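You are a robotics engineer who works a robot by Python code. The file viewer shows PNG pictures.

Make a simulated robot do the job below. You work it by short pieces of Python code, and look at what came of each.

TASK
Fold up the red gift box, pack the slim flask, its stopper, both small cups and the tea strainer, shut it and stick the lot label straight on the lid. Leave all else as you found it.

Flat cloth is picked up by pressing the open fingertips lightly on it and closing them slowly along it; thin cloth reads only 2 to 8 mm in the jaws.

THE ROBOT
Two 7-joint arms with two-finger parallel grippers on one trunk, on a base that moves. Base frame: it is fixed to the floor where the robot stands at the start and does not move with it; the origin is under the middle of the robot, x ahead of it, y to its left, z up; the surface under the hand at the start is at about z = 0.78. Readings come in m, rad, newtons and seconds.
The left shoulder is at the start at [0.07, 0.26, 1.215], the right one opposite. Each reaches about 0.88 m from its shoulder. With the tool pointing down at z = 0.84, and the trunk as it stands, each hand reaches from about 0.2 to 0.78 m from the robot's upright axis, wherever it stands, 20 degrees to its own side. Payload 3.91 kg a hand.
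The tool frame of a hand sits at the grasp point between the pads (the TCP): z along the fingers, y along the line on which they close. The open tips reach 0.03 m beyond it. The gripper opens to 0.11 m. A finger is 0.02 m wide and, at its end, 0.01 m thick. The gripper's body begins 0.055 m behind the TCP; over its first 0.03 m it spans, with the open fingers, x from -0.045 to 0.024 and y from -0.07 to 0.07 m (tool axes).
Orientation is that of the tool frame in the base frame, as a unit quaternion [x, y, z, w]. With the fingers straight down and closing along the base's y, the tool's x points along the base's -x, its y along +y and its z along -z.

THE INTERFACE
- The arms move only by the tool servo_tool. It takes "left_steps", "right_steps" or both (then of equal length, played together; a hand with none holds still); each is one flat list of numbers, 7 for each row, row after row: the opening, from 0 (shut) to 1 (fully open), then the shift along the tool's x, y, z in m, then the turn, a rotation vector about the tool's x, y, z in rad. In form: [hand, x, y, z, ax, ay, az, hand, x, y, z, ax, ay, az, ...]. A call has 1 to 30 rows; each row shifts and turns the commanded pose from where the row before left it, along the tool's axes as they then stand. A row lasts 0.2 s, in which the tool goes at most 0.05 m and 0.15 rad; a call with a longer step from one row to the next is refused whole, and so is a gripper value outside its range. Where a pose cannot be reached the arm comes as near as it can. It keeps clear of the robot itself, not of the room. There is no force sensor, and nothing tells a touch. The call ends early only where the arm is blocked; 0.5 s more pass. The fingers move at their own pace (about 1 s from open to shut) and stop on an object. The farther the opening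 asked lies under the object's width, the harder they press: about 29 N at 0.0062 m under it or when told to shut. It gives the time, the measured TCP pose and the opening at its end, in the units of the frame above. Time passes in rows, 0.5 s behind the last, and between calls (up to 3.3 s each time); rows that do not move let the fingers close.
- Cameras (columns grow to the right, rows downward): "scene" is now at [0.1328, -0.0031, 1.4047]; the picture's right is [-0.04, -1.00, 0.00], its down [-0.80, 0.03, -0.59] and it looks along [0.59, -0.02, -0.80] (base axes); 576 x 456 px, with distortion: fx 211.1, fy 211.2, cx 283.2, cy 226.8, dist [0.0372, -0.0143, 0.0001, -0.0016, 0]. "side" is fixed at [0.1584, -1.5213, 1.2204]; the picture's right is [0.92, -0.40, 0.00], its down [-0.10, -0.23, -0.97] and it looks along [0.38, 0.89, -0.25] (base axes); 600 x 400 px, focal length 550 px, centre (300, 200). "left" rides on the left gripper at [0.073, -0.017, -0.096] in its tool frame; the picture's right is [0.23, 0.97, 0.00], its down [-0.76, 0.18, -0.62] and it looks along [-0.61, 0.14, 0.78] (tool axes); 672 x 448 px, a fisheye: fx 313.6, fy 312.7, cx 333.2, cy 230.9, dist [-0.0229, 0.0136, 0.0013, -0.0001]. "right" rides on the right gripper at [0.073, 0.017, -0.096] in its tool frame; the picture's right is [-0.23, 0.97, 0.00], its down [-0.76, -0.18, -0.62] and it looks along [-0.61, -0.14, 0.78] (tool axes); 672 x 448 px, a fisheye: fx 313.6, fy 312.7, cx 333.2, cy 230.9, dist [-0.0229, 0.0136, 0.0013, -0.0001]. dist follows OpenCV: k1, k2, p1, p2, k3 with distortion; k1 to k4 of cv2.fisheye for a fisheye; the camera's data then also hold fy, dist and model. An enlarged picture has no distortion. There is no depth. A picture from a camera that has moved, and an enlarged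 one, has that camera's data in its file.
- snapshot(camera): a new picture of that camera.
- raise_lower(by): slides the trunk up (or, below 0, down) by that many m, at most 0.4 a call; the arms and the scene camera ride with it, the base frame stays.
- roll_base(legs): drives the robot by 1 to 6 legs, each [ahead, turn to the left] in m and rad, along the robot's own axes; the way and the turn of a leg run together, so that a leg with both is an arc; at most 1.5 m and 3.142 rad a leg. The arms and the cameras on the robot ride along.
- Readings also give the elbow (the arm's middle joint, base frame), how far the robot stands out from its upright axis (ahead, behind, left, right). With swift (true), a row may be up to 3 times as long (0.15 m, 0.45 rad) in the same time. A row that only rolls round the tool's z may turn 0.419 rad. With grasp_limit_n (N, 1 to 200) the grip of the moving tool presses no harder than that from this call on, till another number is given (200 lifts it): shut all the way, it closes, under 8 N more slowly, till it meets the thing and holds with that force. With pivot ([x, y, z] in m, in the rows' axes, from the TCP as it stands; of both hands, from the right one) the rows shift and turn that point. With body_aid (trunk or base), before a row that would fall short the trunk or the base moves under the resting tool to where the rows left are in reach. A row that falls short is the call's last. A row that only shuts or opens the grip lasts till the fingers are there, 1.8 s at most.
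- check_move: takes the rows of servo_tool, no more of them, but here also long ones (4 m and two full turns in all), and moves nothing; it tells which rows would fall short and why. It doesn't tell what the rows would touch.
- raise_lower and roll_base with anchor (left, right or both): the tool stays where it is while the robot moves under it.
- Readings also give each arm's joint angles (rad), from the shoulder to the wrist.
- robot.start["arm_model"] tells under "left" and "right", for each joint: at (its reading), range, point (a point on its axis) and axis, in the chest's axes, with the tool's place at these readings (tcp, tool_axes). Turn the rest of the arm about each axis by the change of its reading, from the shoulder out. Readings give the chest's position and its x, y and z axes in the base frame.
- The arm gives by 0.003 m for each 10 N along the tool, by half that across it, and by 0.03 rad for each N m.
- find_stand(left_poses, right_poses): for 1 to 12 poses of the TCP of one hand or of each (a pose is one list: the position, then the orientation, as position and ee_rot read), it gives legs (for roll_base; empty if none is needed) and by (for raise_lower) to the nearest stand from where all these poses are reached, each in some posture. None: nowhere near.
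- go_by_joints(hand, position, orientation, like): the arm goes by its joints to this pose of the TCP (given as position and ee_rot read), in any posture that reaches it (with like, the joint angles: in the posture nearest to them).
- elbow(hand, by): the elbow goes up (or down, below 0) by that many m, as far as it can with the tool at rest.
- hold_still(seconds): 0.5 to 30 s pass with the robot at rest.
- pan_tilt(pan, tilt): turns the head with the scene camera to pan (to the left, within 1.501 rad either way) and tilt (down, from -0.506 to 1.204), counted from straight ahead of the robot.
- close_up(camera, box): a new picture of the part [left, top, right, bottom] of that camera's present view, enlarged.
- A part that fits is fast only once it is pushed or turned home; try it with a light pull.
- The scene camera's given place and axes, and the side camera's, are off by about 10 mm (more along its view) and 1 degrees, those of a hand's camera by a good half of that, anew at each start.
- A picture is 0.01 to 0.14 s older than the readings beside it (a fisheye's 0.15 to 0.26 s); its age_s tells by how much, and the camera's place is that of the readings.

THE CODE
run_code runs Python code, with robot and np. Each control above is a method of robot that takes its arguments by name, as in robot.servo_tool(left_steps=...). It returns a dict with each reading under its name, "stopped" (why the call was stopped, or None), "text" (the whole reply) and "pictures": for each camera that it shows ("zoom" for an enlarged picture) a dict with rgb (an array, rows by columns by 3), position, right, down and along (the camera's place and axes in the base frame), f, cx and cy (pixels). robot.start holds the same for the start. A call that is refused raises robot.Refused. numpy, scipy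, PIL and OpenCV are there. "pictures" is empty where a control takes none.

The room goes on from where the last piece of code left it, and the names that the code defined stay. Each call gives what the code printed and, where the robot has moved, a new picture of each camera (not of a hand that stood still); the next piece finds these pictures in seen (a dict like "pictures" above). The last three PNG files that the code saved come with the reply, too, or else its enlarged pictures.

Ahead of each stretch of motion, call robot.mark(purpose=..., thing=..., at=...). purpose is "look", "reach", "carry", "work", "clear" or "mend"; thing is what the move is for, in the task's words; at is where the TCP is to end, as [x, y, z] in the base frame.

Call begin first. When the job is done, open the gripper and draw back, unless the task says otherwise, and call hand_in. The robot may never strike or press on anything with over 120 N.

Request:
begin()

```text
The code runs in /workdir/runs/start0.
time_s: 0.0
left_position: [0.5757, 0.2642, 1.0513]
left_ee_rot: [0.0, 1.0, 0.0, 0.0]
left_width: 0.11
left_joint angles: [1.937, 0.513, -1.883, 1.522, -1.459, 0.323, 2.548]
left_elbow: [0.3966, 0.4174, 1.3294]
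right_position: [0.5702, -0.271, 0.987]
right_ee_rot: [0.001, 1.0, 0.001, 0.0]
right_width: 0.1099
right_joint angles: [1.768, 0.56, -1.792, 1.545, -1.459, 0.169, 2.546]
right_elbow: [0.4008, -0.4342, 1.2736]
trunk travel left (down, up): [-0.725, 0.215]
robot x, y, heading: [-0.0002, 0.001, -0.0]
stands out: [0.629, 0.284, 0.499, 0.512]
chest position: [0.0005, -0.0011, 1.2149]
chest axes: [[1.0, 0.0, -0.0002], [0.0, 1.0, 0.0], [0.0002, 0.0, 1.0]]
head pan, tilt: [-0.038, 0.934]
at 0 s; pictures: scene, right, left, side
```

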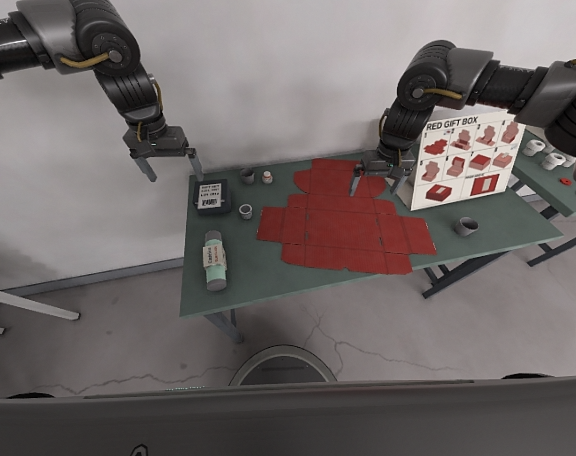

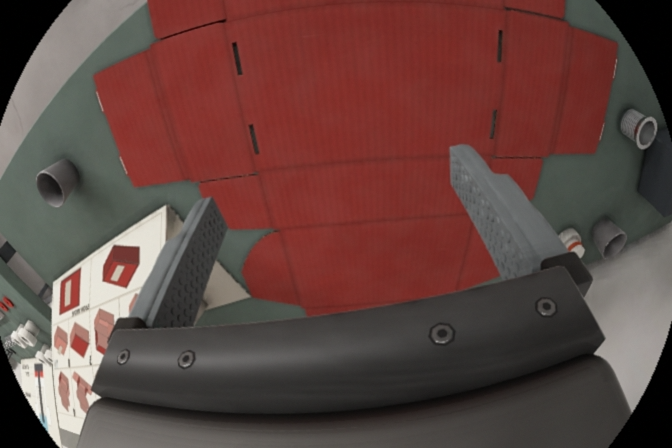

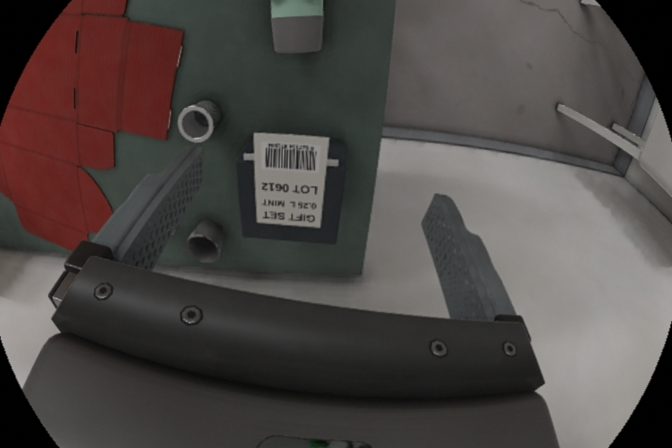

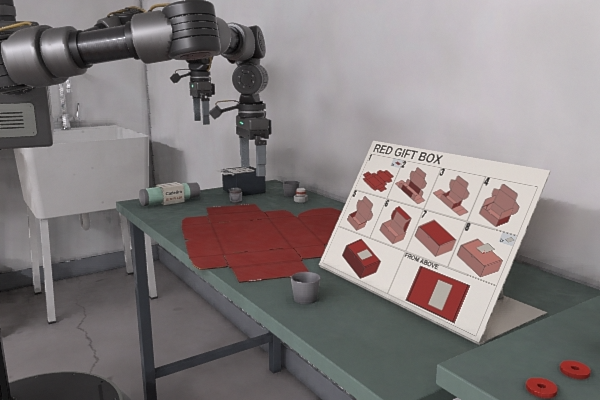

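```python
from PIL import Image
import cv2, os
def save(p, name):
    Image.fromarray(p['rgb'] if isinstance(p,dict) else p).save(name)
print(robot.start.keys())
print(robot.start['arm_model'])
r=robot.close_up(camera='side', box=[320,130,560,350]); save(r['pictures']['zoom'],'card_side.png')
print(r['text'])
print({k:(v if k!='rgb' else v.shape) for k,v in r['pictures']['zoom'].items()})
r=robot.close_up(camera='scene', box=[405,100,535,215]); save(r['pictures']['zoom'],'card_scene.png')
r=robot.close_up(camera='scene', box=[180,140,450,300]); save(r['pictures']['zoom'],'table_scene.png')
```

```text
dict_keys(['stopped', 'text', 'time_s', 'left_position', 'left_ee_rot', 'left_width', 'left_joint angles', 'left_elbow', 'right_position', 'right_ee_rot', 'right_width', 'right_joint angles', 'right_elbow', 'trunk travel left (down, up)', 'robot x, y, heading', 'stands out', 'chest position', 'chest axes', 'head pan, tilt', 'pictures', 'arm_model'])
{'left': {'at': [1.93679, 0.51295, -1.88356, 1.5221, -1.45997, 0.32306, 2.54801], 'range': [[-1.15192, 2.96706], [-0.40143, 2.56563], [-2.56563, 2.56563], [0.03491, 2.51327], [-1.46608, 1.46608], [-2.00713, 2.00713], [-3.00197, 3.00197]], 'point': [[0.0697, 0.1878, 0.0001], [0.0697, 0.2602, 0.0001], [0.1621, 0.3159, 0.0355], [0.3945, 0.4202, 0.1144], [0.5547, 0.25, 0.1], [0.5751, 0.2637, 0.0264], [0.5751, 0.2637, -0.0286]], 'axis': [[0.0, -1.0, 0.0], [-0.3581, 0.0, 0.9337], [-0.8135, -0.4908, -0.312], [0.1997, 0.268, -0.9425], [-0.786, -0.5305, -0.3175], [-0.5594, 0.8289, -0.0002], [-0.0002, 0.0001, 1.0]], 'slides': [False, False, False, False, False, False, False], 'tcp': [0.5751, 0.2637, -0.1636], 'tool_axes': [[-1.0, 0.0, -0.0002], [0.0, 1.0, -0.0001], [0.0002, -0.0001, -1.0]]}, 'right': {'at': [1.76749, 0.56025, -1.7921, 1.54479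, -1.45997, 0.16947, 2.54678], 'range': [[-1.15192, 2.96706], [-0.40143, 2.56563], [-2.56563, 2.56563], [0.03491, 2.51327], [-1.46608, 1.46608], [-2.00713, 2.00713], [-3.00197, 3.00197]], 'point': [[0.0697, -0.1878, 0.0001], [0.0697, -0.2601, 0.0001], [0.164, -0.3205, 0.0189], [0.4012, -0.4356, 0.0593], [0.5594, -0.2642, 0.0391], [0.5702, -0.2716, -0.0374], [0.5702, -0.2716, -0.0924]], 'axis': [[0.0, -1.0, 0.0], [0.1956, 0.0, -0.9807], [0.8308, -0.5314, 0.1657], [-0.0764, 0.186, 0.9796], [0.8162, -0.5527, 0.1686], [0.5608, 0.828, -0.0006], [-0.0004, -0.0004, -1.0]], 'slides': [False, False, False, False, False, False, False], 'tcp': [0.5701, -0.2716, -0.2274], 'tool_axes': [[-1.0, 0.0005, 0.0004], [0.0005, 1.0, -0.0004], [-0.0004, -0.0004, -1.0]]}}
1.82 times; it has an f, cx and cy of its own
{'position': array([ 0.1584, -1.5213,  1.2204]), 'right': array([ 0.9176, -0.3975,  0.    ]), 'down': array([-0.0998, -0.2305, -0.9679]), 'along': array([ 0.3848,  0.8882, -0.2512]), 'f': 999.1, 'cx': 54.5, 'cy': 127.3, 'age_s': 0.035, 'rgb': (400, 600, 3)}
at 0 s; pictures: card_side.png, card_scene.png, table_scene.png
```

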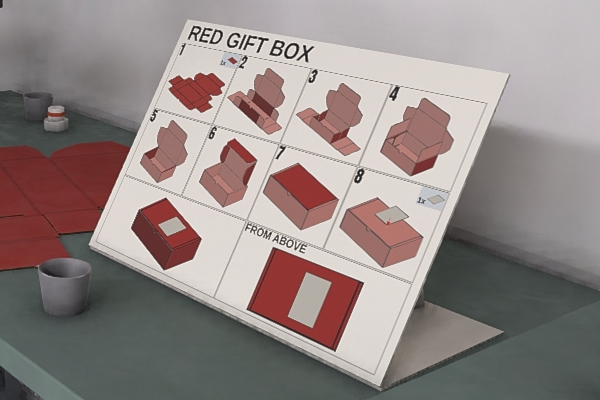

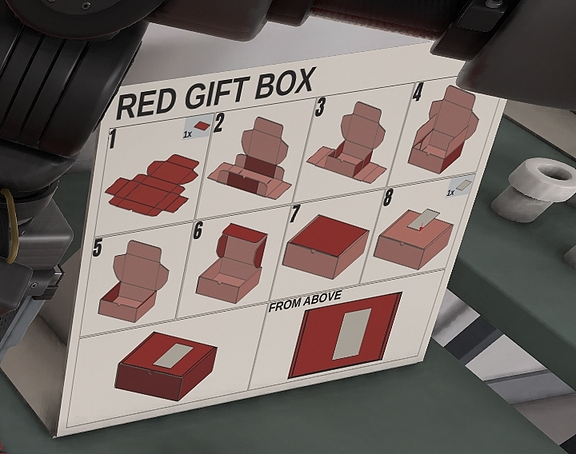

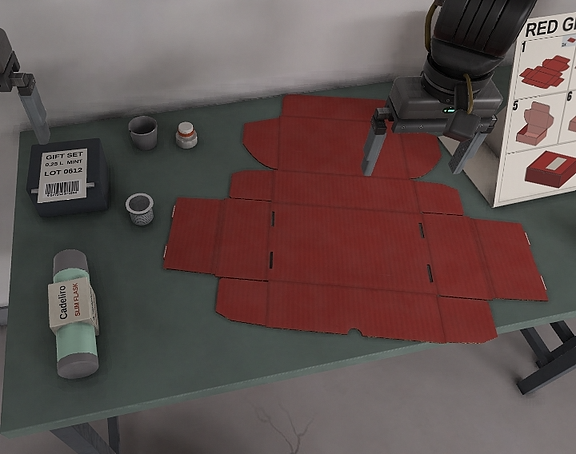

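```python
def zoom(cam, box, name=None):
    r=robot.close_up(camera=cam, box=[int(b) for b in box]); p=r['pictures']['zoom']
    if name: save(p,name)
    return p
a=zoom('side',[355,148,455,215]); b=zoom('side',[430,160,545,235]); c=zoom('side',[340,190,440,257]); d=zoom('side',[410,210,520,285])
save(np.vstack([np.hstack([a['rgb'],b['rgb']]),np.hstack([c['rgb'],d['rgb']])]),'card1.png')
a=zoom('scene',[418,122,478,169]); b=zoom('scene',[465,115,525,162]); c=zoom('scene',[414,150,474,197]); d=zoom('scene',[460,145,520,200])
save(np.vstack([np.hstack([a['rgb'],b['rgb']]),np.hstack([c['rgb'],d['rgb']])]),'card2.png')
```

```text
at 0 s; pictures: card1.png, card2.png
```

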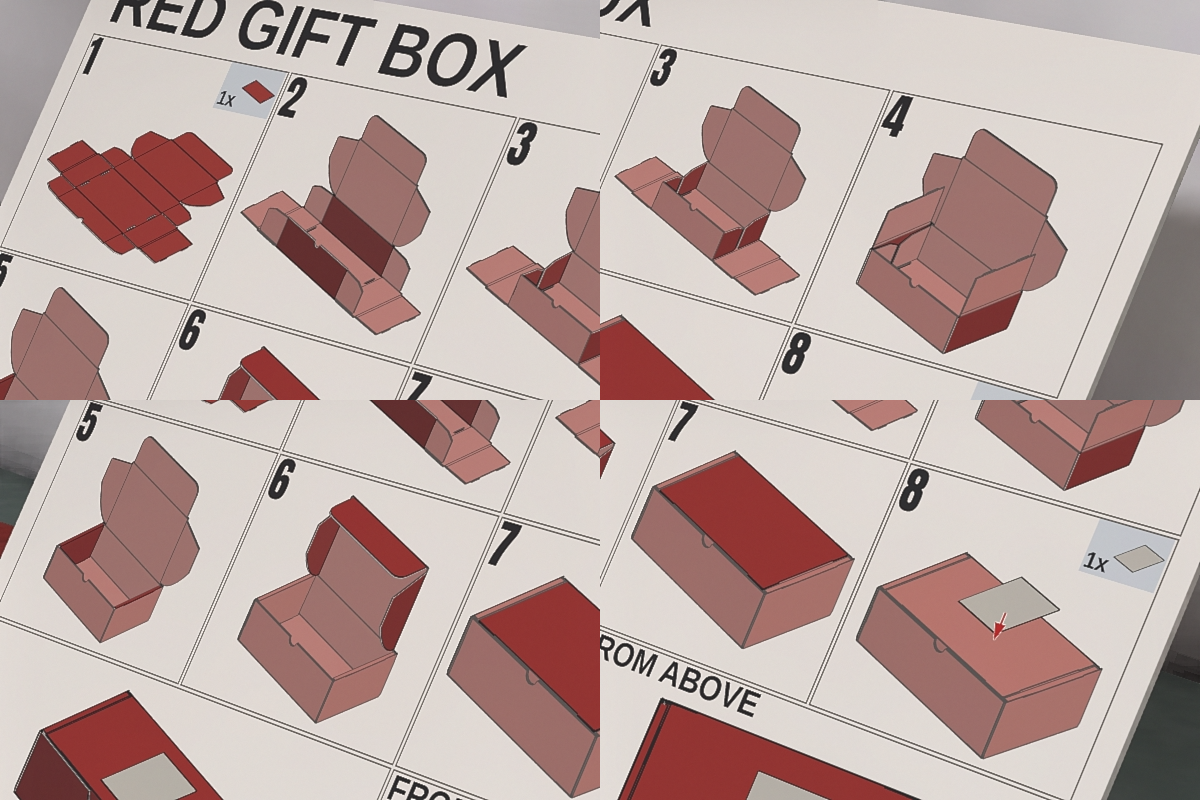

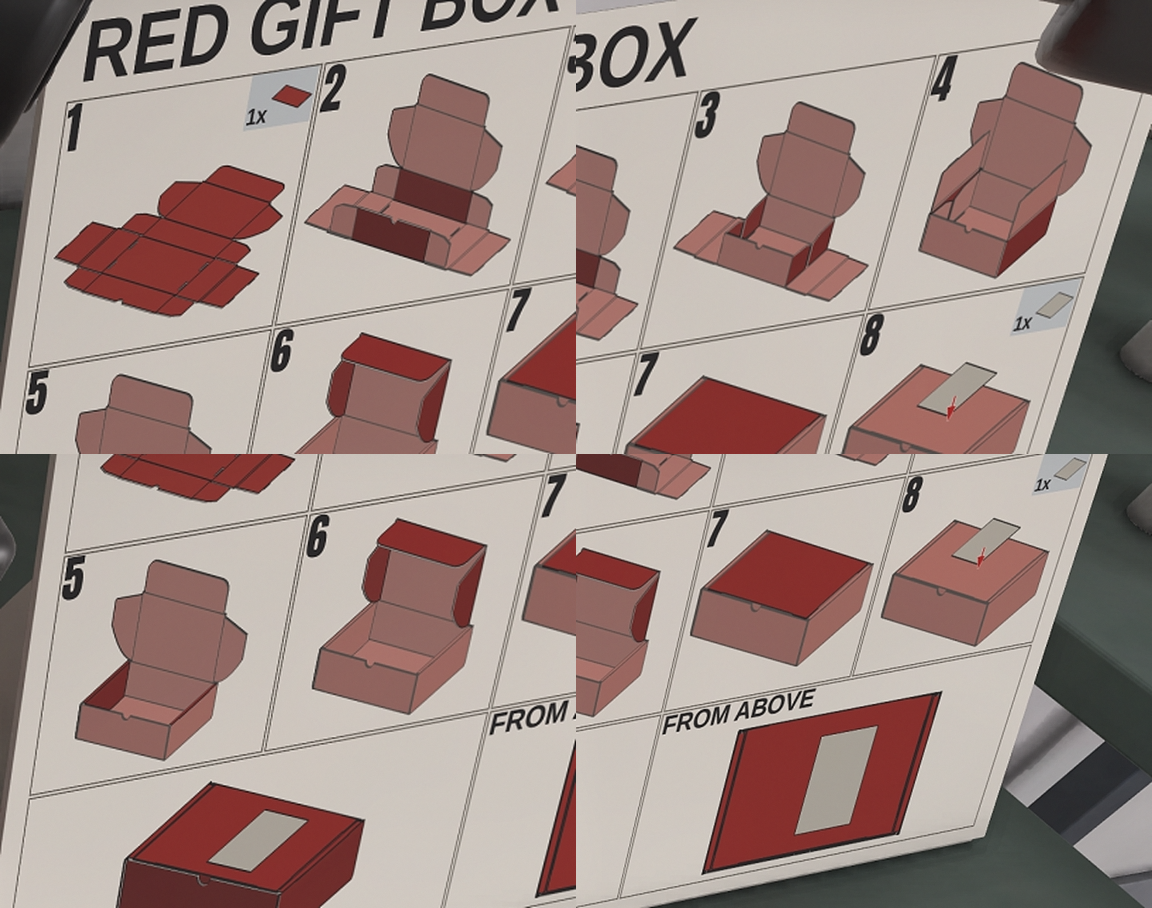

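```python
from scipy.spatial.transform import Rotation as Rot
np.set_printoptions(precision=4, suppress=True, linewidth=160)
for k,p in robot.start['pictures'].items():
    print(k,{a:(v if a!='rgb' else v.shape) for a,v in p.items()})
def camR(p):
    R=np.array([p['right'],p['down'],p['along']],float)
    u,s,vt=np.linalg.svd(R); return u@vt
def proj(p,P):
    P=np.atleast_2d(np.array(P,float)); X=(P-np.array(p['position']))@camR(p).T
    fx=p['f']; fy=p.get('fy',fx); d=p.get('dist'); m=p.get('model')
    if d is None:
        x=X[:,0]/X[:,2]; y=X[:,1]/X[:,2]
    elif len(d)==4:
        r=np.hypot(X[:,0],X[:,1]); th=np.arctan2(r,X[:,2]); td=th*(1+d[0]*th**2+d[1]*th**4+d[2]*th**6+d[3]*th**8)
        x=X[:,0]/np.maximum(r,1e-9)*td; y=X[:,1]/np.maximum(r,1e-9)*td
    else:
        a=X[:,0]/X[:,2]; b=X[:,1]/X[:,2]; r2=a*a+b*b; k=1+d[0]*r2+d[1]*r2**2+d[4]*r2**3
        x=a*k+2*d[2]*a*b+d[3]*(r2+2*a*a); y=b*k+d[2]*(r2+2*b*b)+2*d[3]*a*b
    return np.c_[fx*x+p['cx'],fy*y+p['cy']]
def ray(p,uv):
    uv=np.atleast_2d(np.array(uv,float)); fx=p['f']; fy=p.get('fy',fx); d=p.get('dist')
    x=(uv[:,0]-p['cx'])/fx; y=(uv[:,1]-p['cy'])/fy
    if d is None: D=np.c_[x,y,np.ones_like(x)]
    elif len(d)==4:
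        td=np.hypot(x,y); th=td.copy()
        for i in range(20): th=td/(1+d[0]*th**2+d[1]*th**4+d[2]*th**6+d[3]*th**8)
        s=np.sin(th)/np.maximum(td,1e-9); D=np.c_[x*s,y*s,np.cos(th)]
    else:
        u=cv2.undistortPoints(np.c_[x,y].reshape(-1,1,2),np.eye(3),np.array(d,float)).reshape(-1,2); D=np.c_[u,np.ones(len(u))]
    D=D@camR(p); return D/np.linalg.norm(D,axis=1,keepdims=True)
def onz(p,uv,z):
    D=ray(p,uv); o=np.array(p['position']); t=(z-o[2])/D[:,2]; return o+D*t[:,None]
def tri(obs):
    A=np.zeros((3,3)); b=np.zeros(3)
    for p,uv in obs:
        d=ray(p,uv)[0]; M=np.eye(3)-np.outer(d,d); A+=M; b+=M@np.array(p['position'])
    X=np.linalg.solve(A,b); return X,[np.round(proj(p,X)[0]-np.array(uv),1) for p,uv in obs]
def ortho(p,z,xr,yr,res=0.001,grid=0.05):
    xs=np.arange(xr[1],xr[0],-res); ys=np.arange(yr[1],yr[0],-res)
    X,Y=np.meshgrid(xs,ys,indexing='ij'); uv=proj(p,np.c_[X.ravel(),Y.ravel(),np.full(X.size,z)]).astype(np.float32)
    im=cv2.remap(p['rgb'],uv[:,0].reshape(X.shape),uv[:,1].reshape(X.shape),cv2.INTER_CUBIC)
    if grid:
        for x in np.arange(np.ceil(xr[0]/grid)*grid,xr[1],grid):
            r=int(round((xr[1]-x)/res)); cv2.line(im,(0,r),(8,r),(255,255,0),1); cv2.putText(im,'%.2f'%x,(10,r+4),0,0.35,(255,255,0),1)
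        for y in np.arange(np.ceil(yr[0]/grid)*grid,yr[1],grid):
            c=int(round((yr[1]-y)/res)); cv2.line(im,(c,0),(c,8),(255,255,0),1); cv2.putText(im,'%.2f'%y,(c-14,20),0,0.35,(255,255,0),1)
    return im
S0=robot.start['pictures']
zs=zoom('scene',[180,140,450,300])
save(ortho(zs,0.78,(0.3,0.95),(-0.65,0.45)),'o_scene.png')
save(ortho(S0['right'],0.78,(0.3,0.95),(-0.65,0.45)),'o_right.png')
save(ortho(S0['left'],0.78,(0.3,0.95),(-0.65,0.45)),'o_left.png')
```

```text
scene {'position': array([ 0.1328, -0.0031,  1.4047]), 'right': array([-0.0381, -0.9993,  0.    ]), 'down': array([-0.8037,  0.0306, -0.5943]), 'along': array([ 0.5939, -0.0226, -0.8043]), 'f': 211.1, 'cx': 283.2, 'cy': 226.8, 'fy': 211.2, 'dist': array([ 0.0372, -0.0143,  0.0001, -0.0016,  0.    ]), 'model': 'radial', 'age_s': 0.048, 'rgb': (456, 576, 3)}
right {'position': array([ 0.4976, -0.254 ,  1.0819]), 'right': array([0.226 , 0.9741, 0.0008]), 'down': array([ 0.7613, -0.1771,  0.6238]), 'along': array([ 0.6078, -0.1403, -0.7816]), 'f': 313.6, 'cx': 333.2, 'cy': 230.9, 'fy': 312.7, 'dist': array([-0.0229,  0.0136,  0.0013, -0.0001]), 'model': 'fisheye', 'age_s': 0.18, 'rgb': (448, 672, 3)}
left {'position': array([0.5028, 0.2468, 1.1465]), 'right': array([-0.2284,  0.9735,  0.0018]), 'down': array([0.761 , 0.1775, 0.6241]), 'along': array([ 0.6073,  0.1439, -0.7813]), 'f': 313.6, 'cx': 333.2, 'cy': 230.9, 'fy': 312.7, 'dist': array([-0.0229,  0.0136,  0.0013, -0.0001]), 'model': 'fisheye', 'age_s': 0.222, 'rgb': (448, 672, 3)}
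side {'position': array([ 0.1584, -1.5213,  1.2204]), 'right': array([ 0.9176, -0.3975,  0.    ]), 'down': array([-0.0998, -0.2305, -0.9679]), 'along': array([ 0.3848,  0.8882, -0.2512]), 'f': 549.5, 'cx': 300.0, 'cy': 200.0, 'age_s': 0.035, 'rgb': (400, 600, 3)}
at 0 s; pictures: o_scene.png, o_right.png, o_left.png
```

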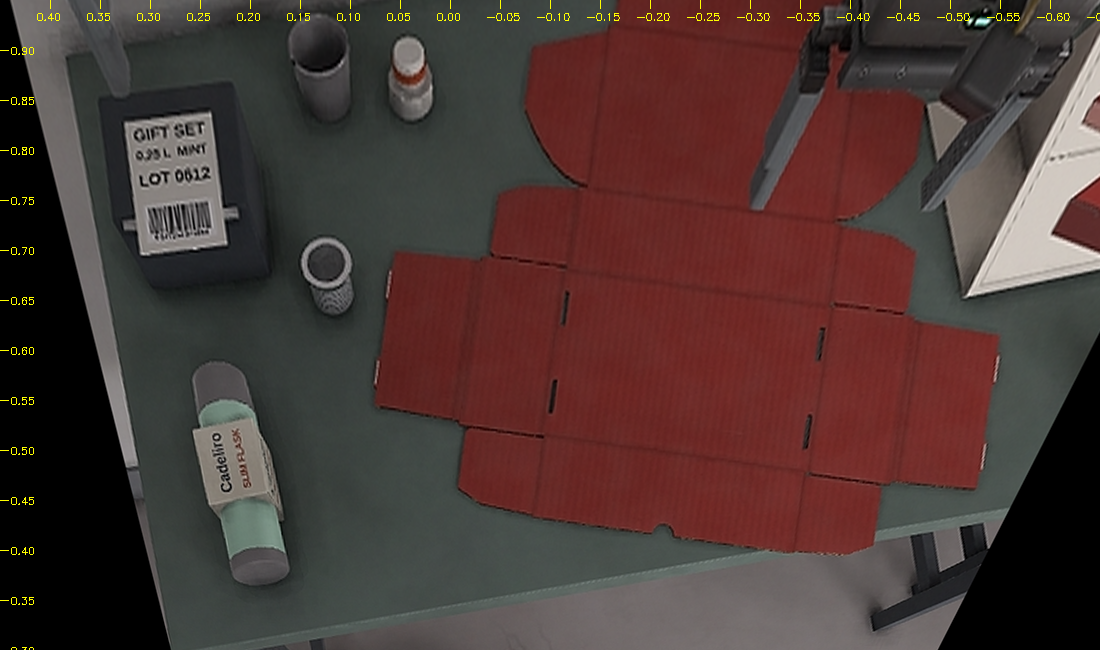

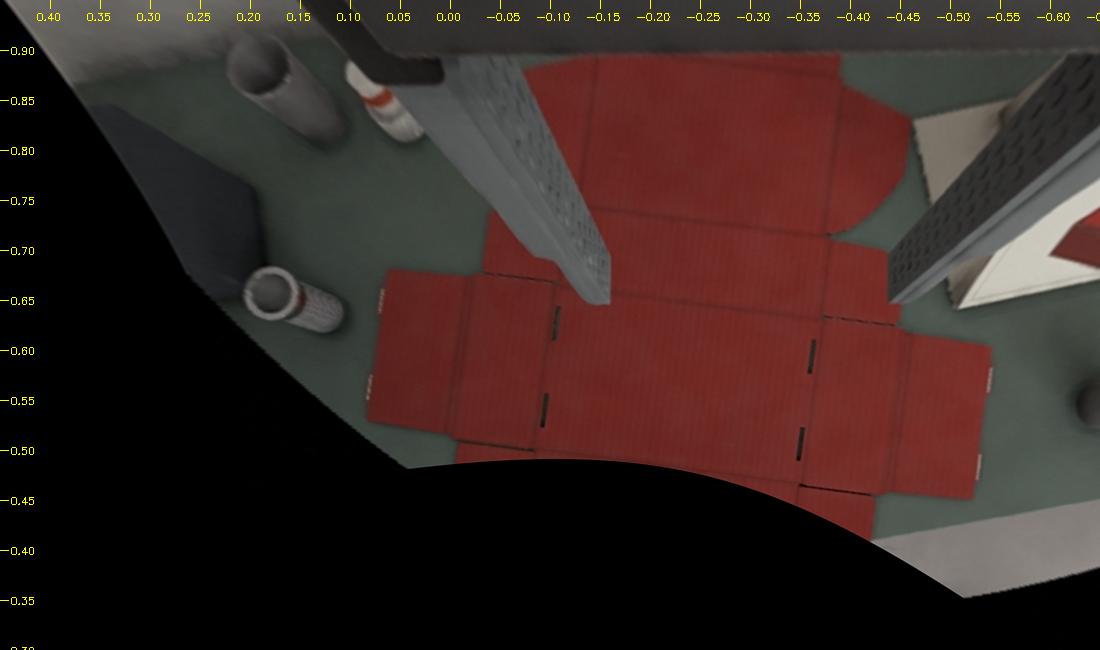

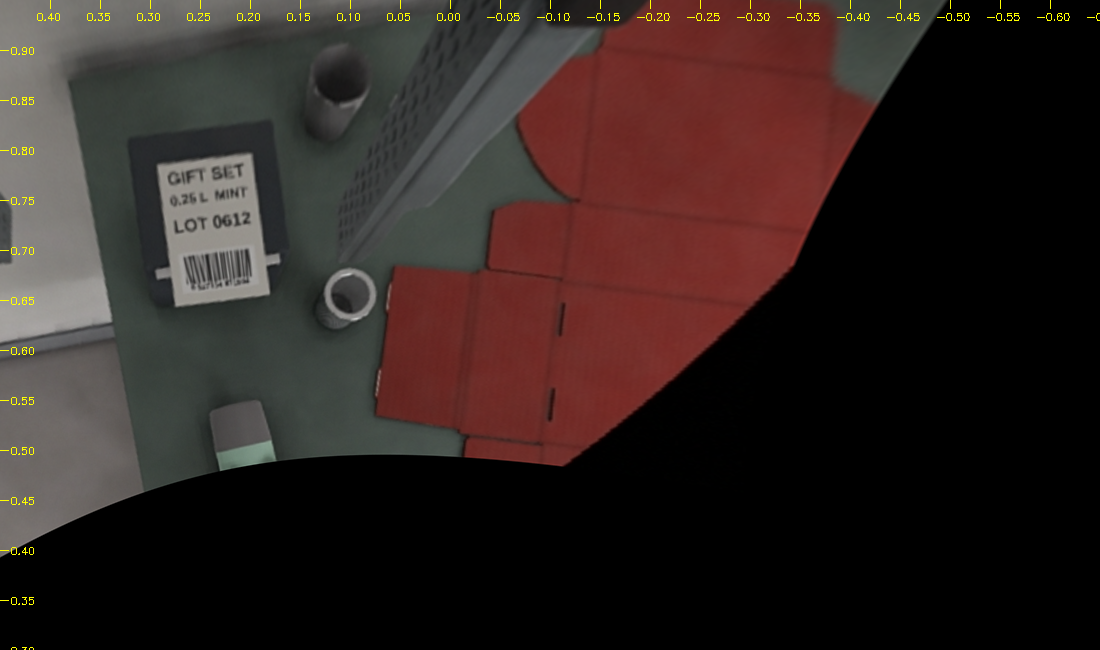

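```python
a=zoom('side',[205,150,325,230]); b=zoom('side',[125,160,245,240]); c=zoom('side',[175,215,295,295]); d=zoom('side',[240,230,360,310])
save(np.vstack([np.hstack([a['rgb'],b['rgb']]),np.hstack([c['rgb'],d['rgb']])]),'z1.png')
a=zoom('scene',[185,160,281,236]); b=zoom('scene',[175,222,271,298]); c=zoom('scene',[400,200,496,276]); d=zoom('scene',[280,145,376,221])
save(np.vstack([np.hstack([a['rgb'],b['rgb']]),np.hstack([c['rgb'],d['rgb']])]),'z2.png')
a=zoom('left',[160,90,360,270]); b=zoom('left',[20,0,220,180]); c=zoom('right',[530,90,670,270]); d=zoom('right',[70,20,270,200])
save(np.vstack([np.hstack([a['rgb'],b['rgb']]),np.hstack([c['rgb'],d['rgb']])]),'z3.png')
```

```text
at 0 s; pictures: z1.png, z2.png, z3.png
```

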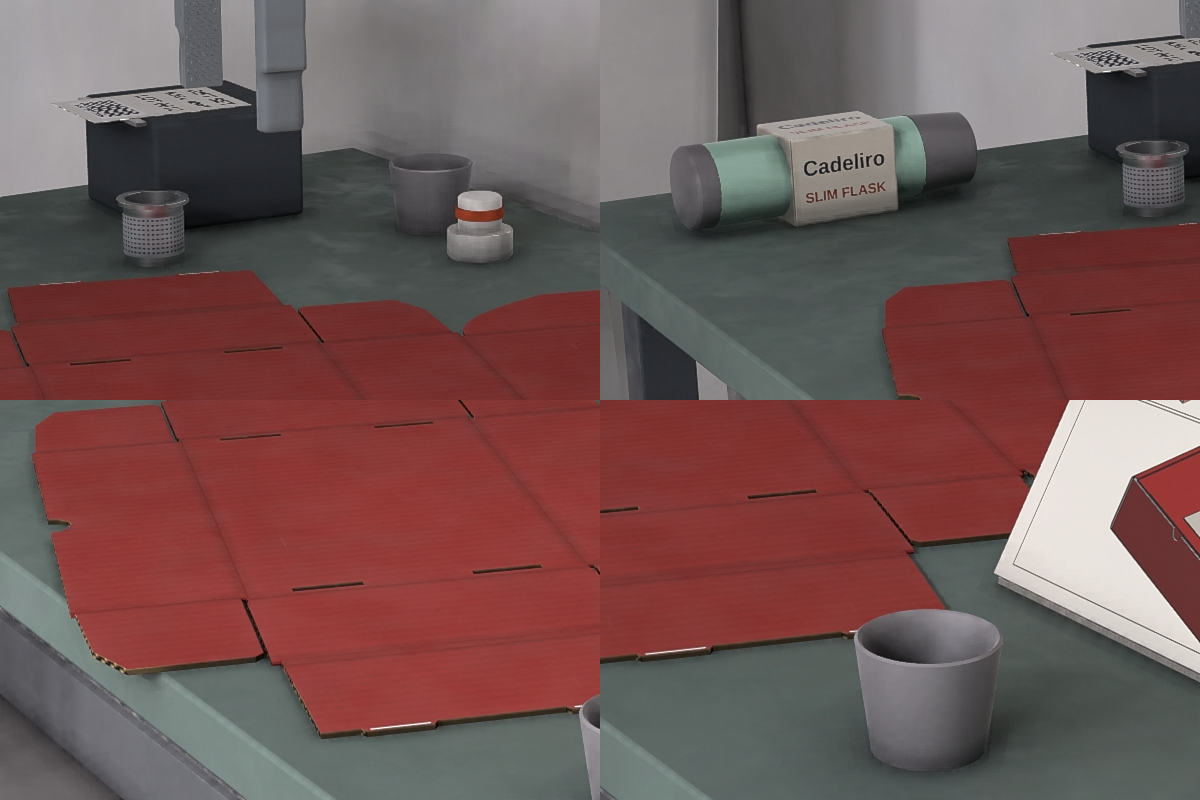

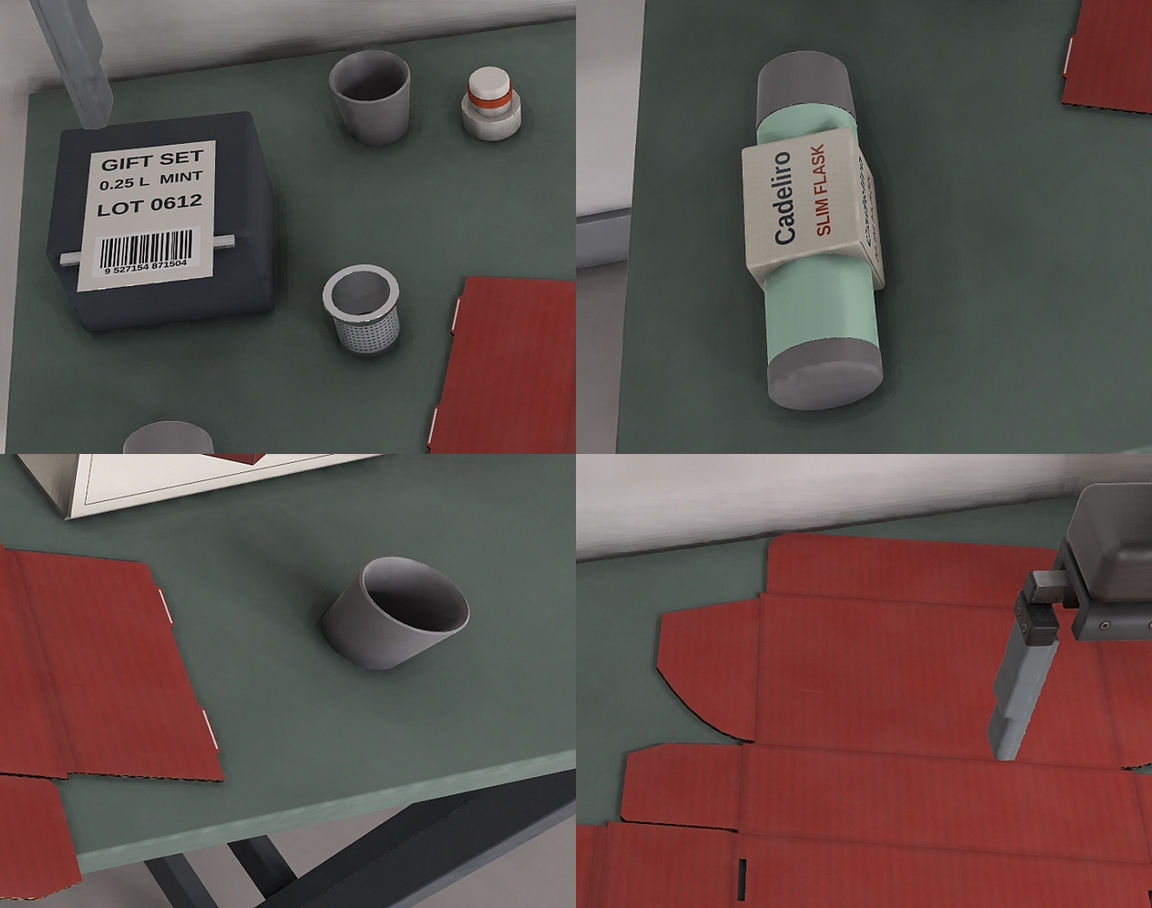

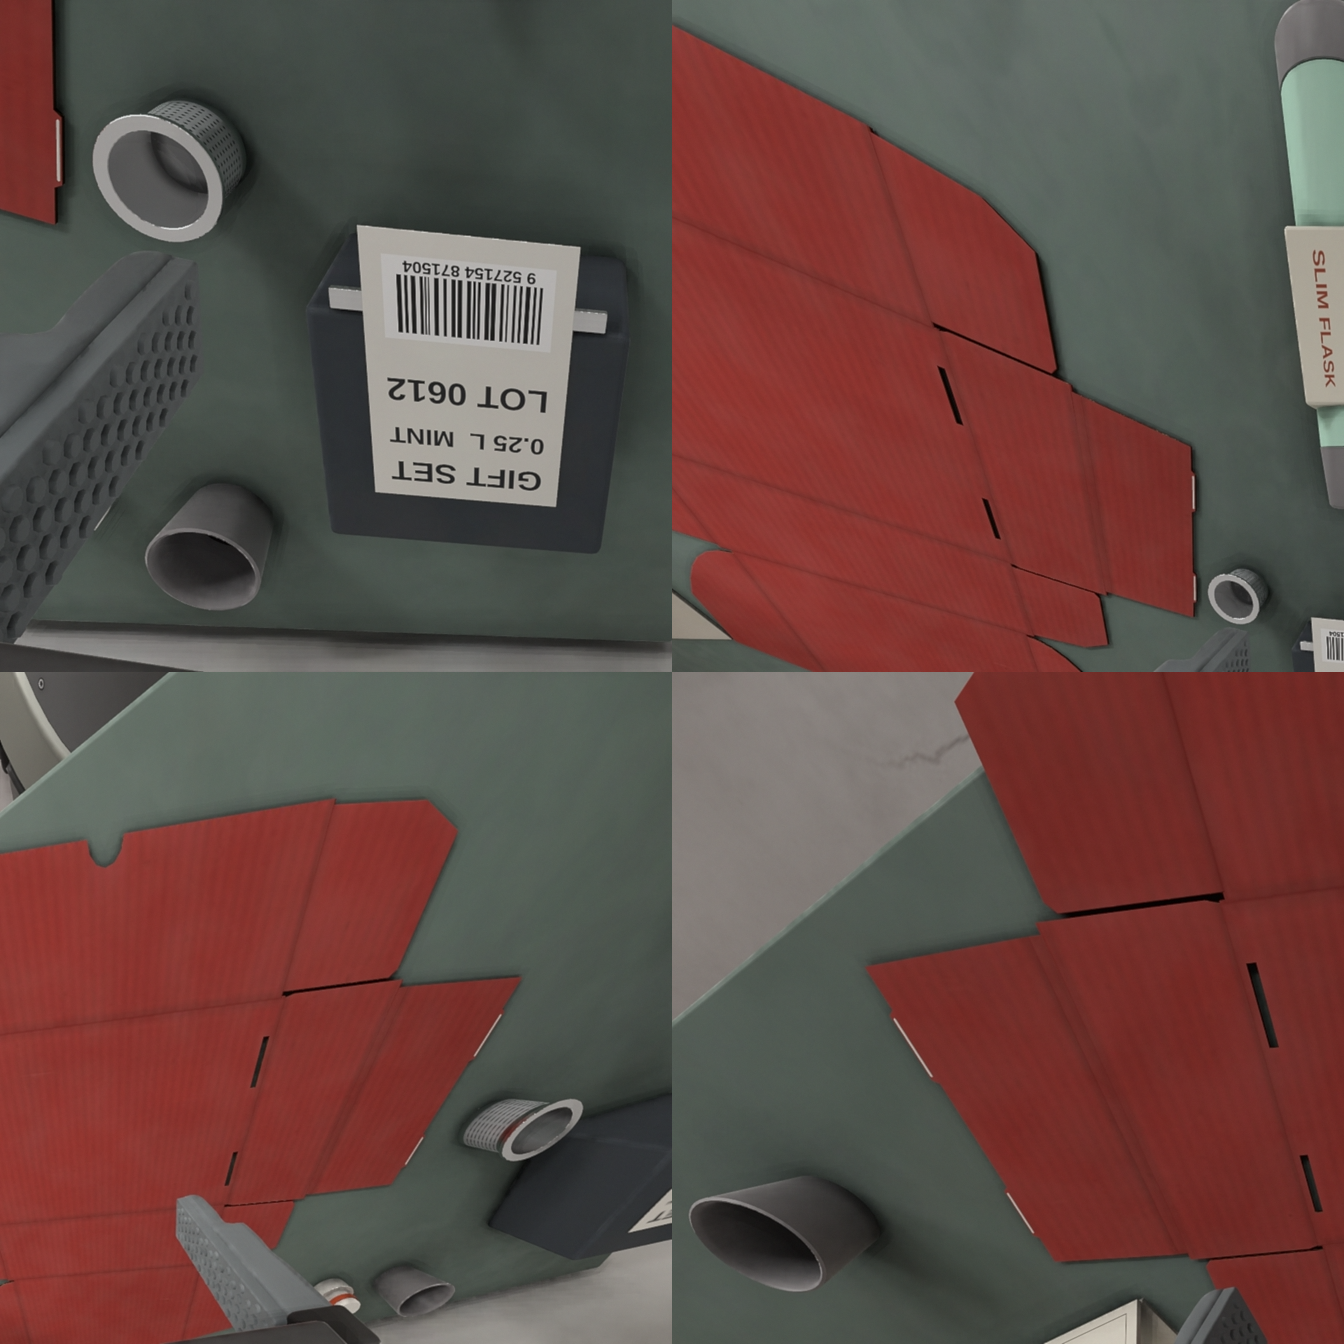

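```python
Z={}
Z['scene']=[zoom('scene',b) for b in ([245,175,355,285],[335,185,445,285],[285,145,405,225],[180,160,290,250])]
Z['side']=[zoom('side',b) for b in ([175,195,295,275],[220,220,340,300],[250,185,370,265])]
Z['right']=[zoom('right',b) for b in ([70,20,270,200],[230,0,450,180],[450,10,650,190],[200,150,460,320])]
Z['left']=[zoom('left',b) for b in ([20,0,220,180],[0,60,120,240],[160,90,360,270])]
def mosaic(ps,z,xr,yr,res):
    xs=np.arange(xr[1],xr[0],-res); ys=np.arange(yr[1],yr[0],-res)
    X,Y=np.meshgrid(xs,ys,indexing='ij'); P=np.c_[X.ravel(),Y.ravel(),np.full(X.size,z)]
    out=np.zeros(X.shape+(3,),np.uint8); best=np.full(X.shape,-1e9)
    for p in ps:
        uv=proj(p,P).astype(np.float32); h,w=p['rgb'].shape[:2]
        front=((P-p['position'])@p['along'])>0
        m=np.minimum(np.minimum(uv[:,0],w-1-uv[:,0]),np.minimum(uv[:,1],h-1-uv[:,1])); m[~front]=-1; m=m.reshape(X.shape)
        im=cv2.remap(p['rgb'],uv[:,0].reshape(X.shape),uv[:,1].reshape(X.shape),cv2.INTER_CUBIC)
        sel=(m>best)&(m>0); out[sel]=im[sel]; best[sel]=m[sel]
    return out
XR=(0.35,1.02); YR=(-0.6,0.15); RES=0.0006
M={k:mosaic(v,0.78,XR,YR,RES) for k,v in Z.items()}
for k in ('scene','side','right'): save(M[k],'m_%s.png'%k)
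```

```text
at 0 s; pictures: m_scene.png, m_side.png, m_right.png
```

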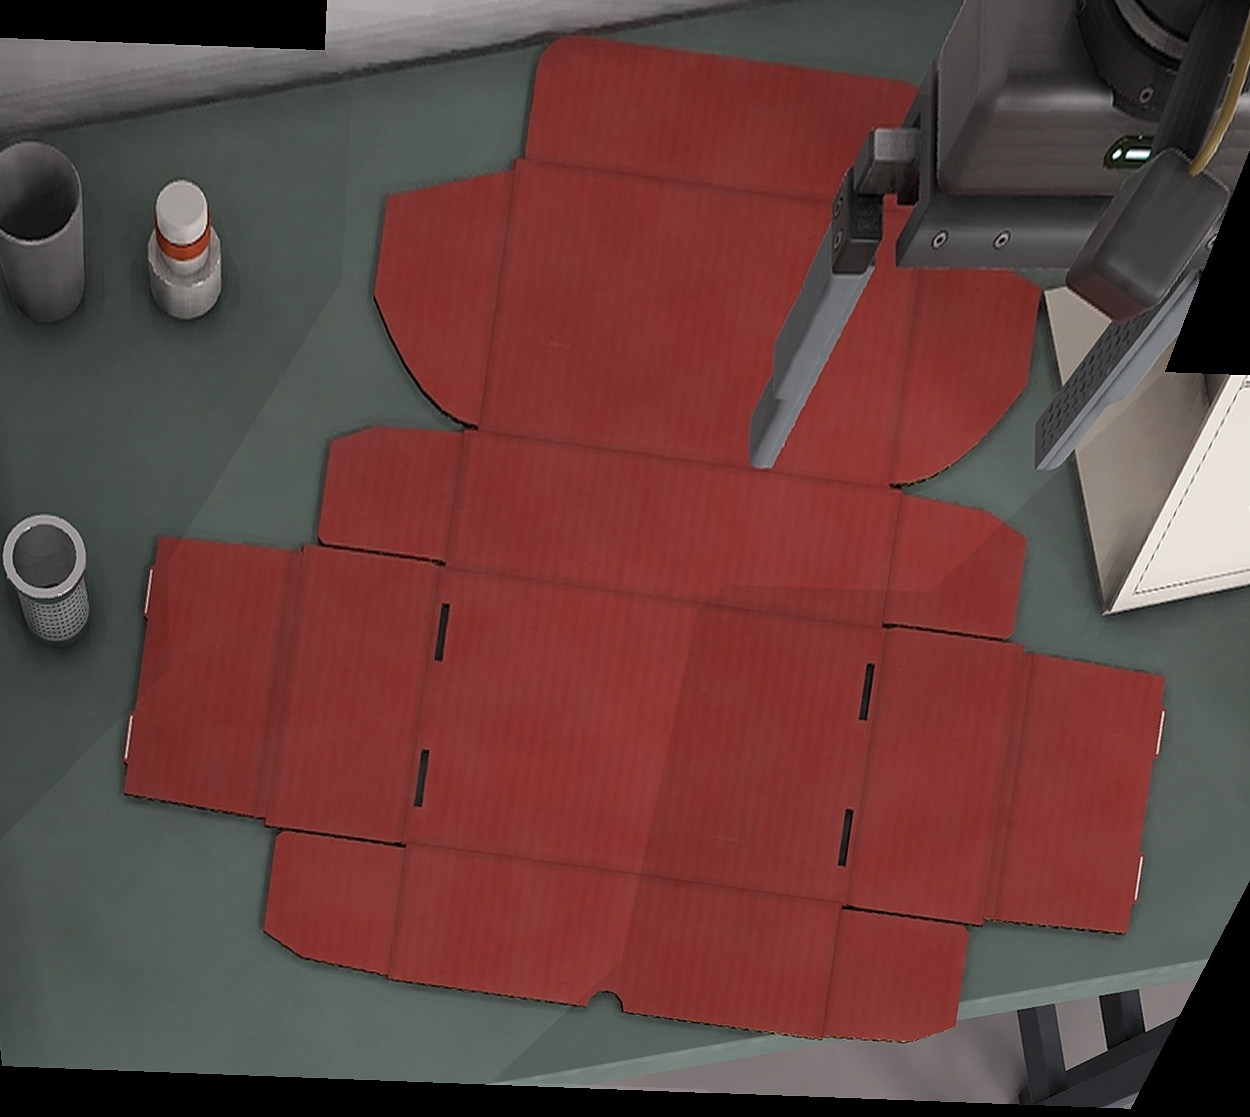

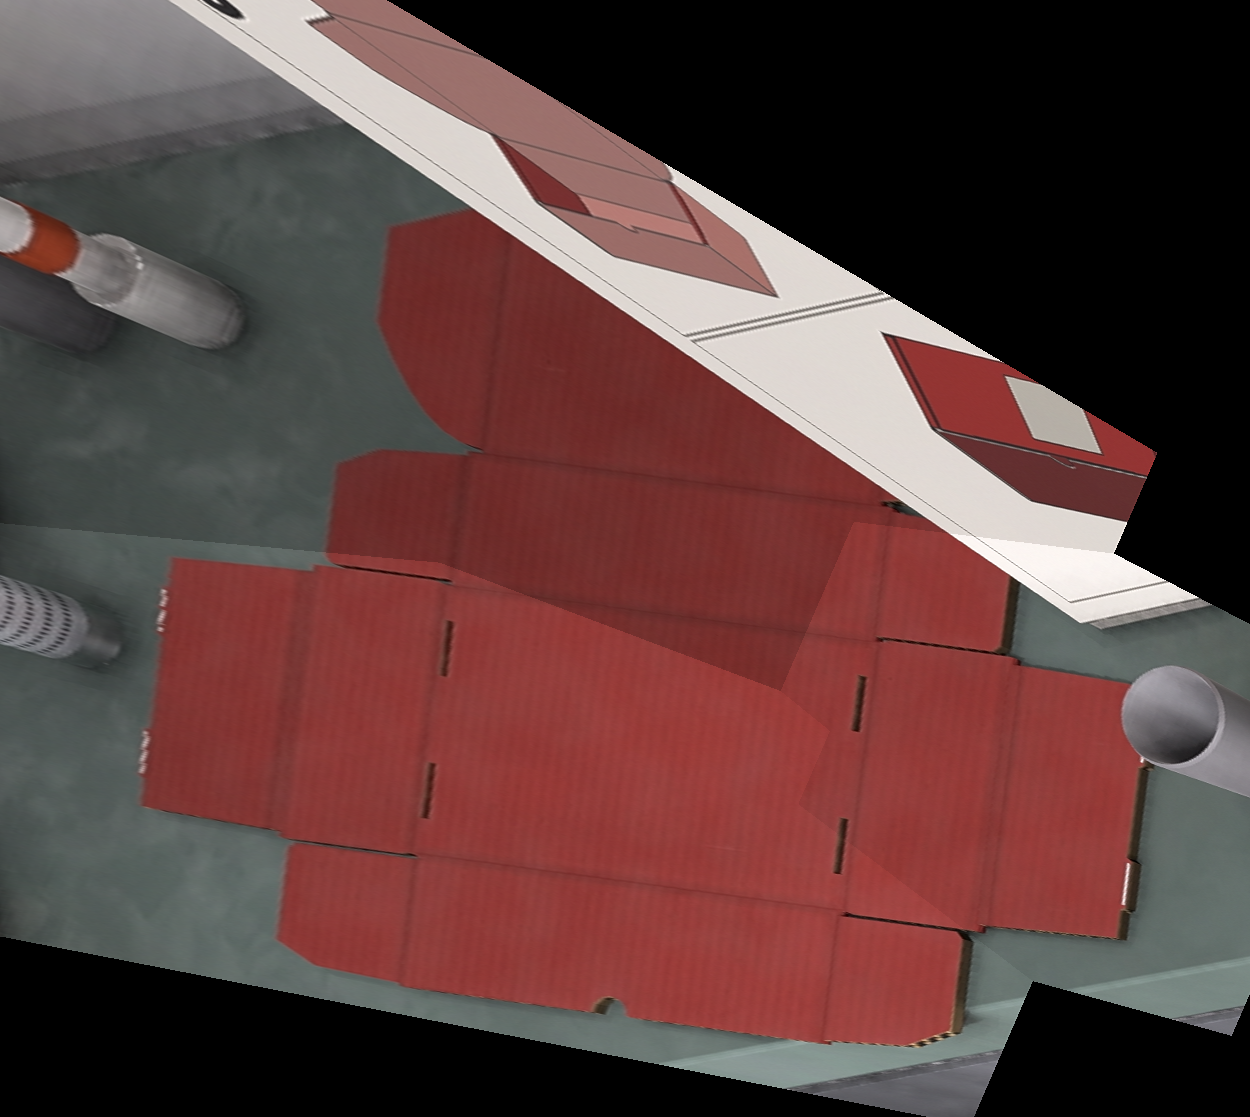

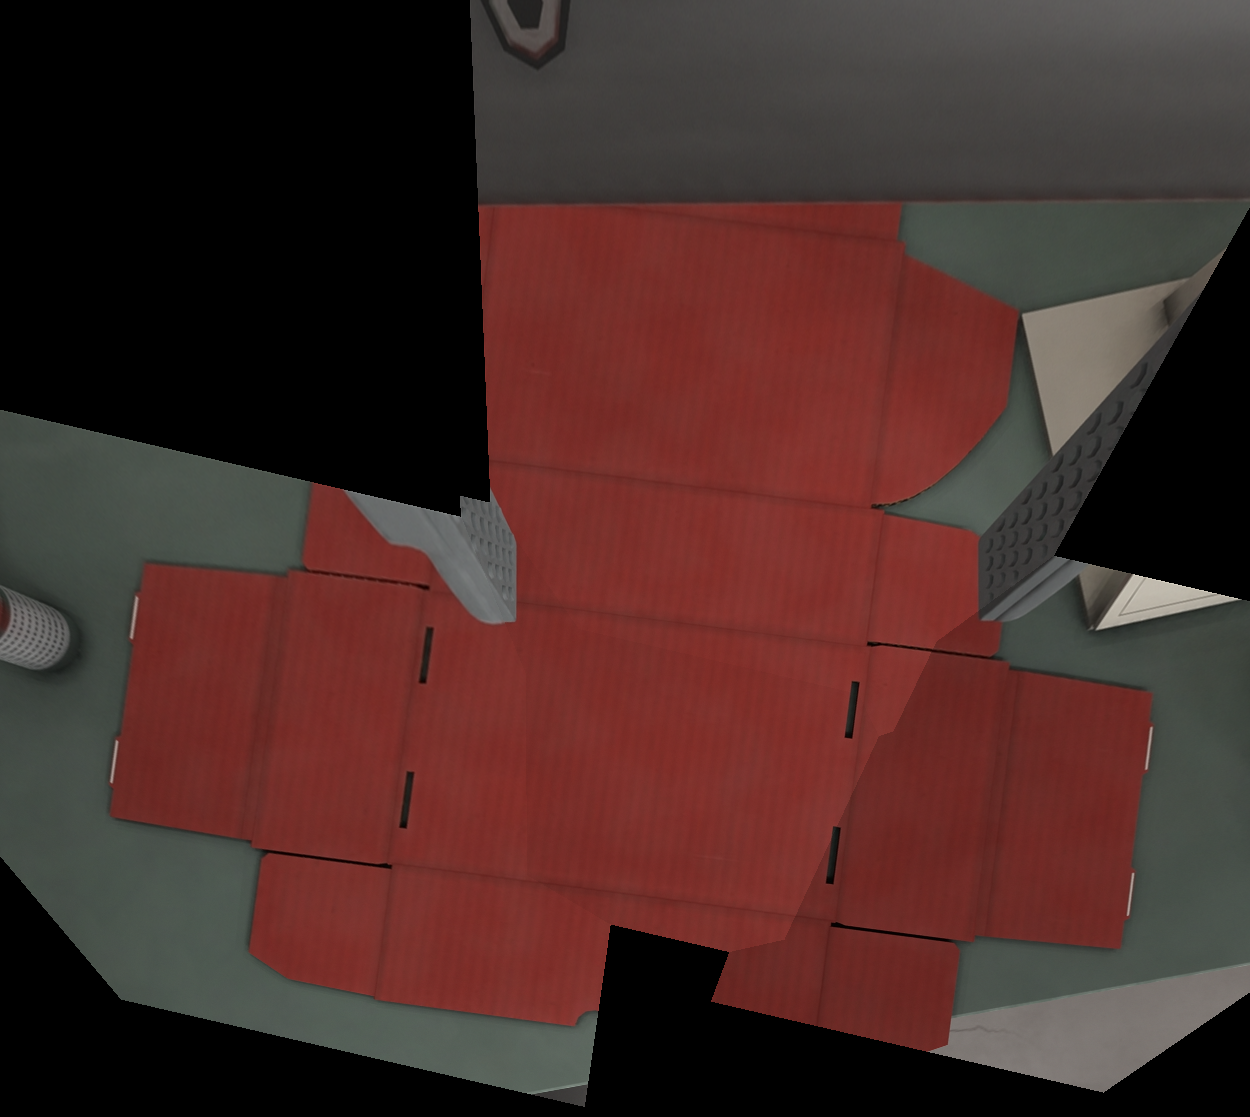

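```python
save(M['left'],'m_left.png')
F={}
F['sl']=zoom('scene',[120,120,216,196]); F['sr']=zoom('scene',[335,135,431,211]); F['dl']=zoom('side',[165,60,265,127]); F['dr']=zoom('side',[205,110,305,185])
def pad(im,h,w):
    o=np.zeros((h,w,3),np.uint8); o[:im.shape[0],:im.shape[1]]=im; return o
def mark_pts(p,P,col=(255,255,0),im=None,r=2):
    im=p['rgb'].copy() if im is None else im
    for u in proj(p,P):
        if np.all(np.abs(u)<1e4): cv2.circle(im,(int(round(u[0])),int(round(u[1]))),r,col,-1)
    return im
def pose(r,h): return np.array(r[h+'_position'],float), Rot.from_quat(r[h+'_ee_rot']).as_matrix()
def tips(r,h):
    p,R=pose(r,h); w=r[h+'_width']/2
    return np.array([p+R@[sx*0.01,sy*(w+t),0.03] for sy in(-1,1) for sx in(-1,1) for t in (0,0.01)])
ims=[pad(mark_pts(F[k],tips(robot.start,'left' if k[1]=='l' else 'right'),r=1),456,600) for k in ('sl','sr','dl','dr')]
save(np.vstack([np.hstack(ims[:2]),np.hstack(ims[2:])]),'f.png')
F['ll']=zoom('left',[100,120,240,280]); F['lr']=zoom('left',[400,170,540,330]); F['rl']=zoom('right',[120,180,260,340]); F['rr']=zoom('right',[420,130,560,290])
ims=[mark_pts(F[k],tips(robot.start,'left' if k[0]=='l' else 'right')) for k in ('ll','lr','rl','rr')]
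save(np.vstack([np.hstack(ims[:2]),np.hstack(ims[2:])]),'f2.png')
```

```text
at 0 s; pictures: m_left.png, f.png, f2.png
```

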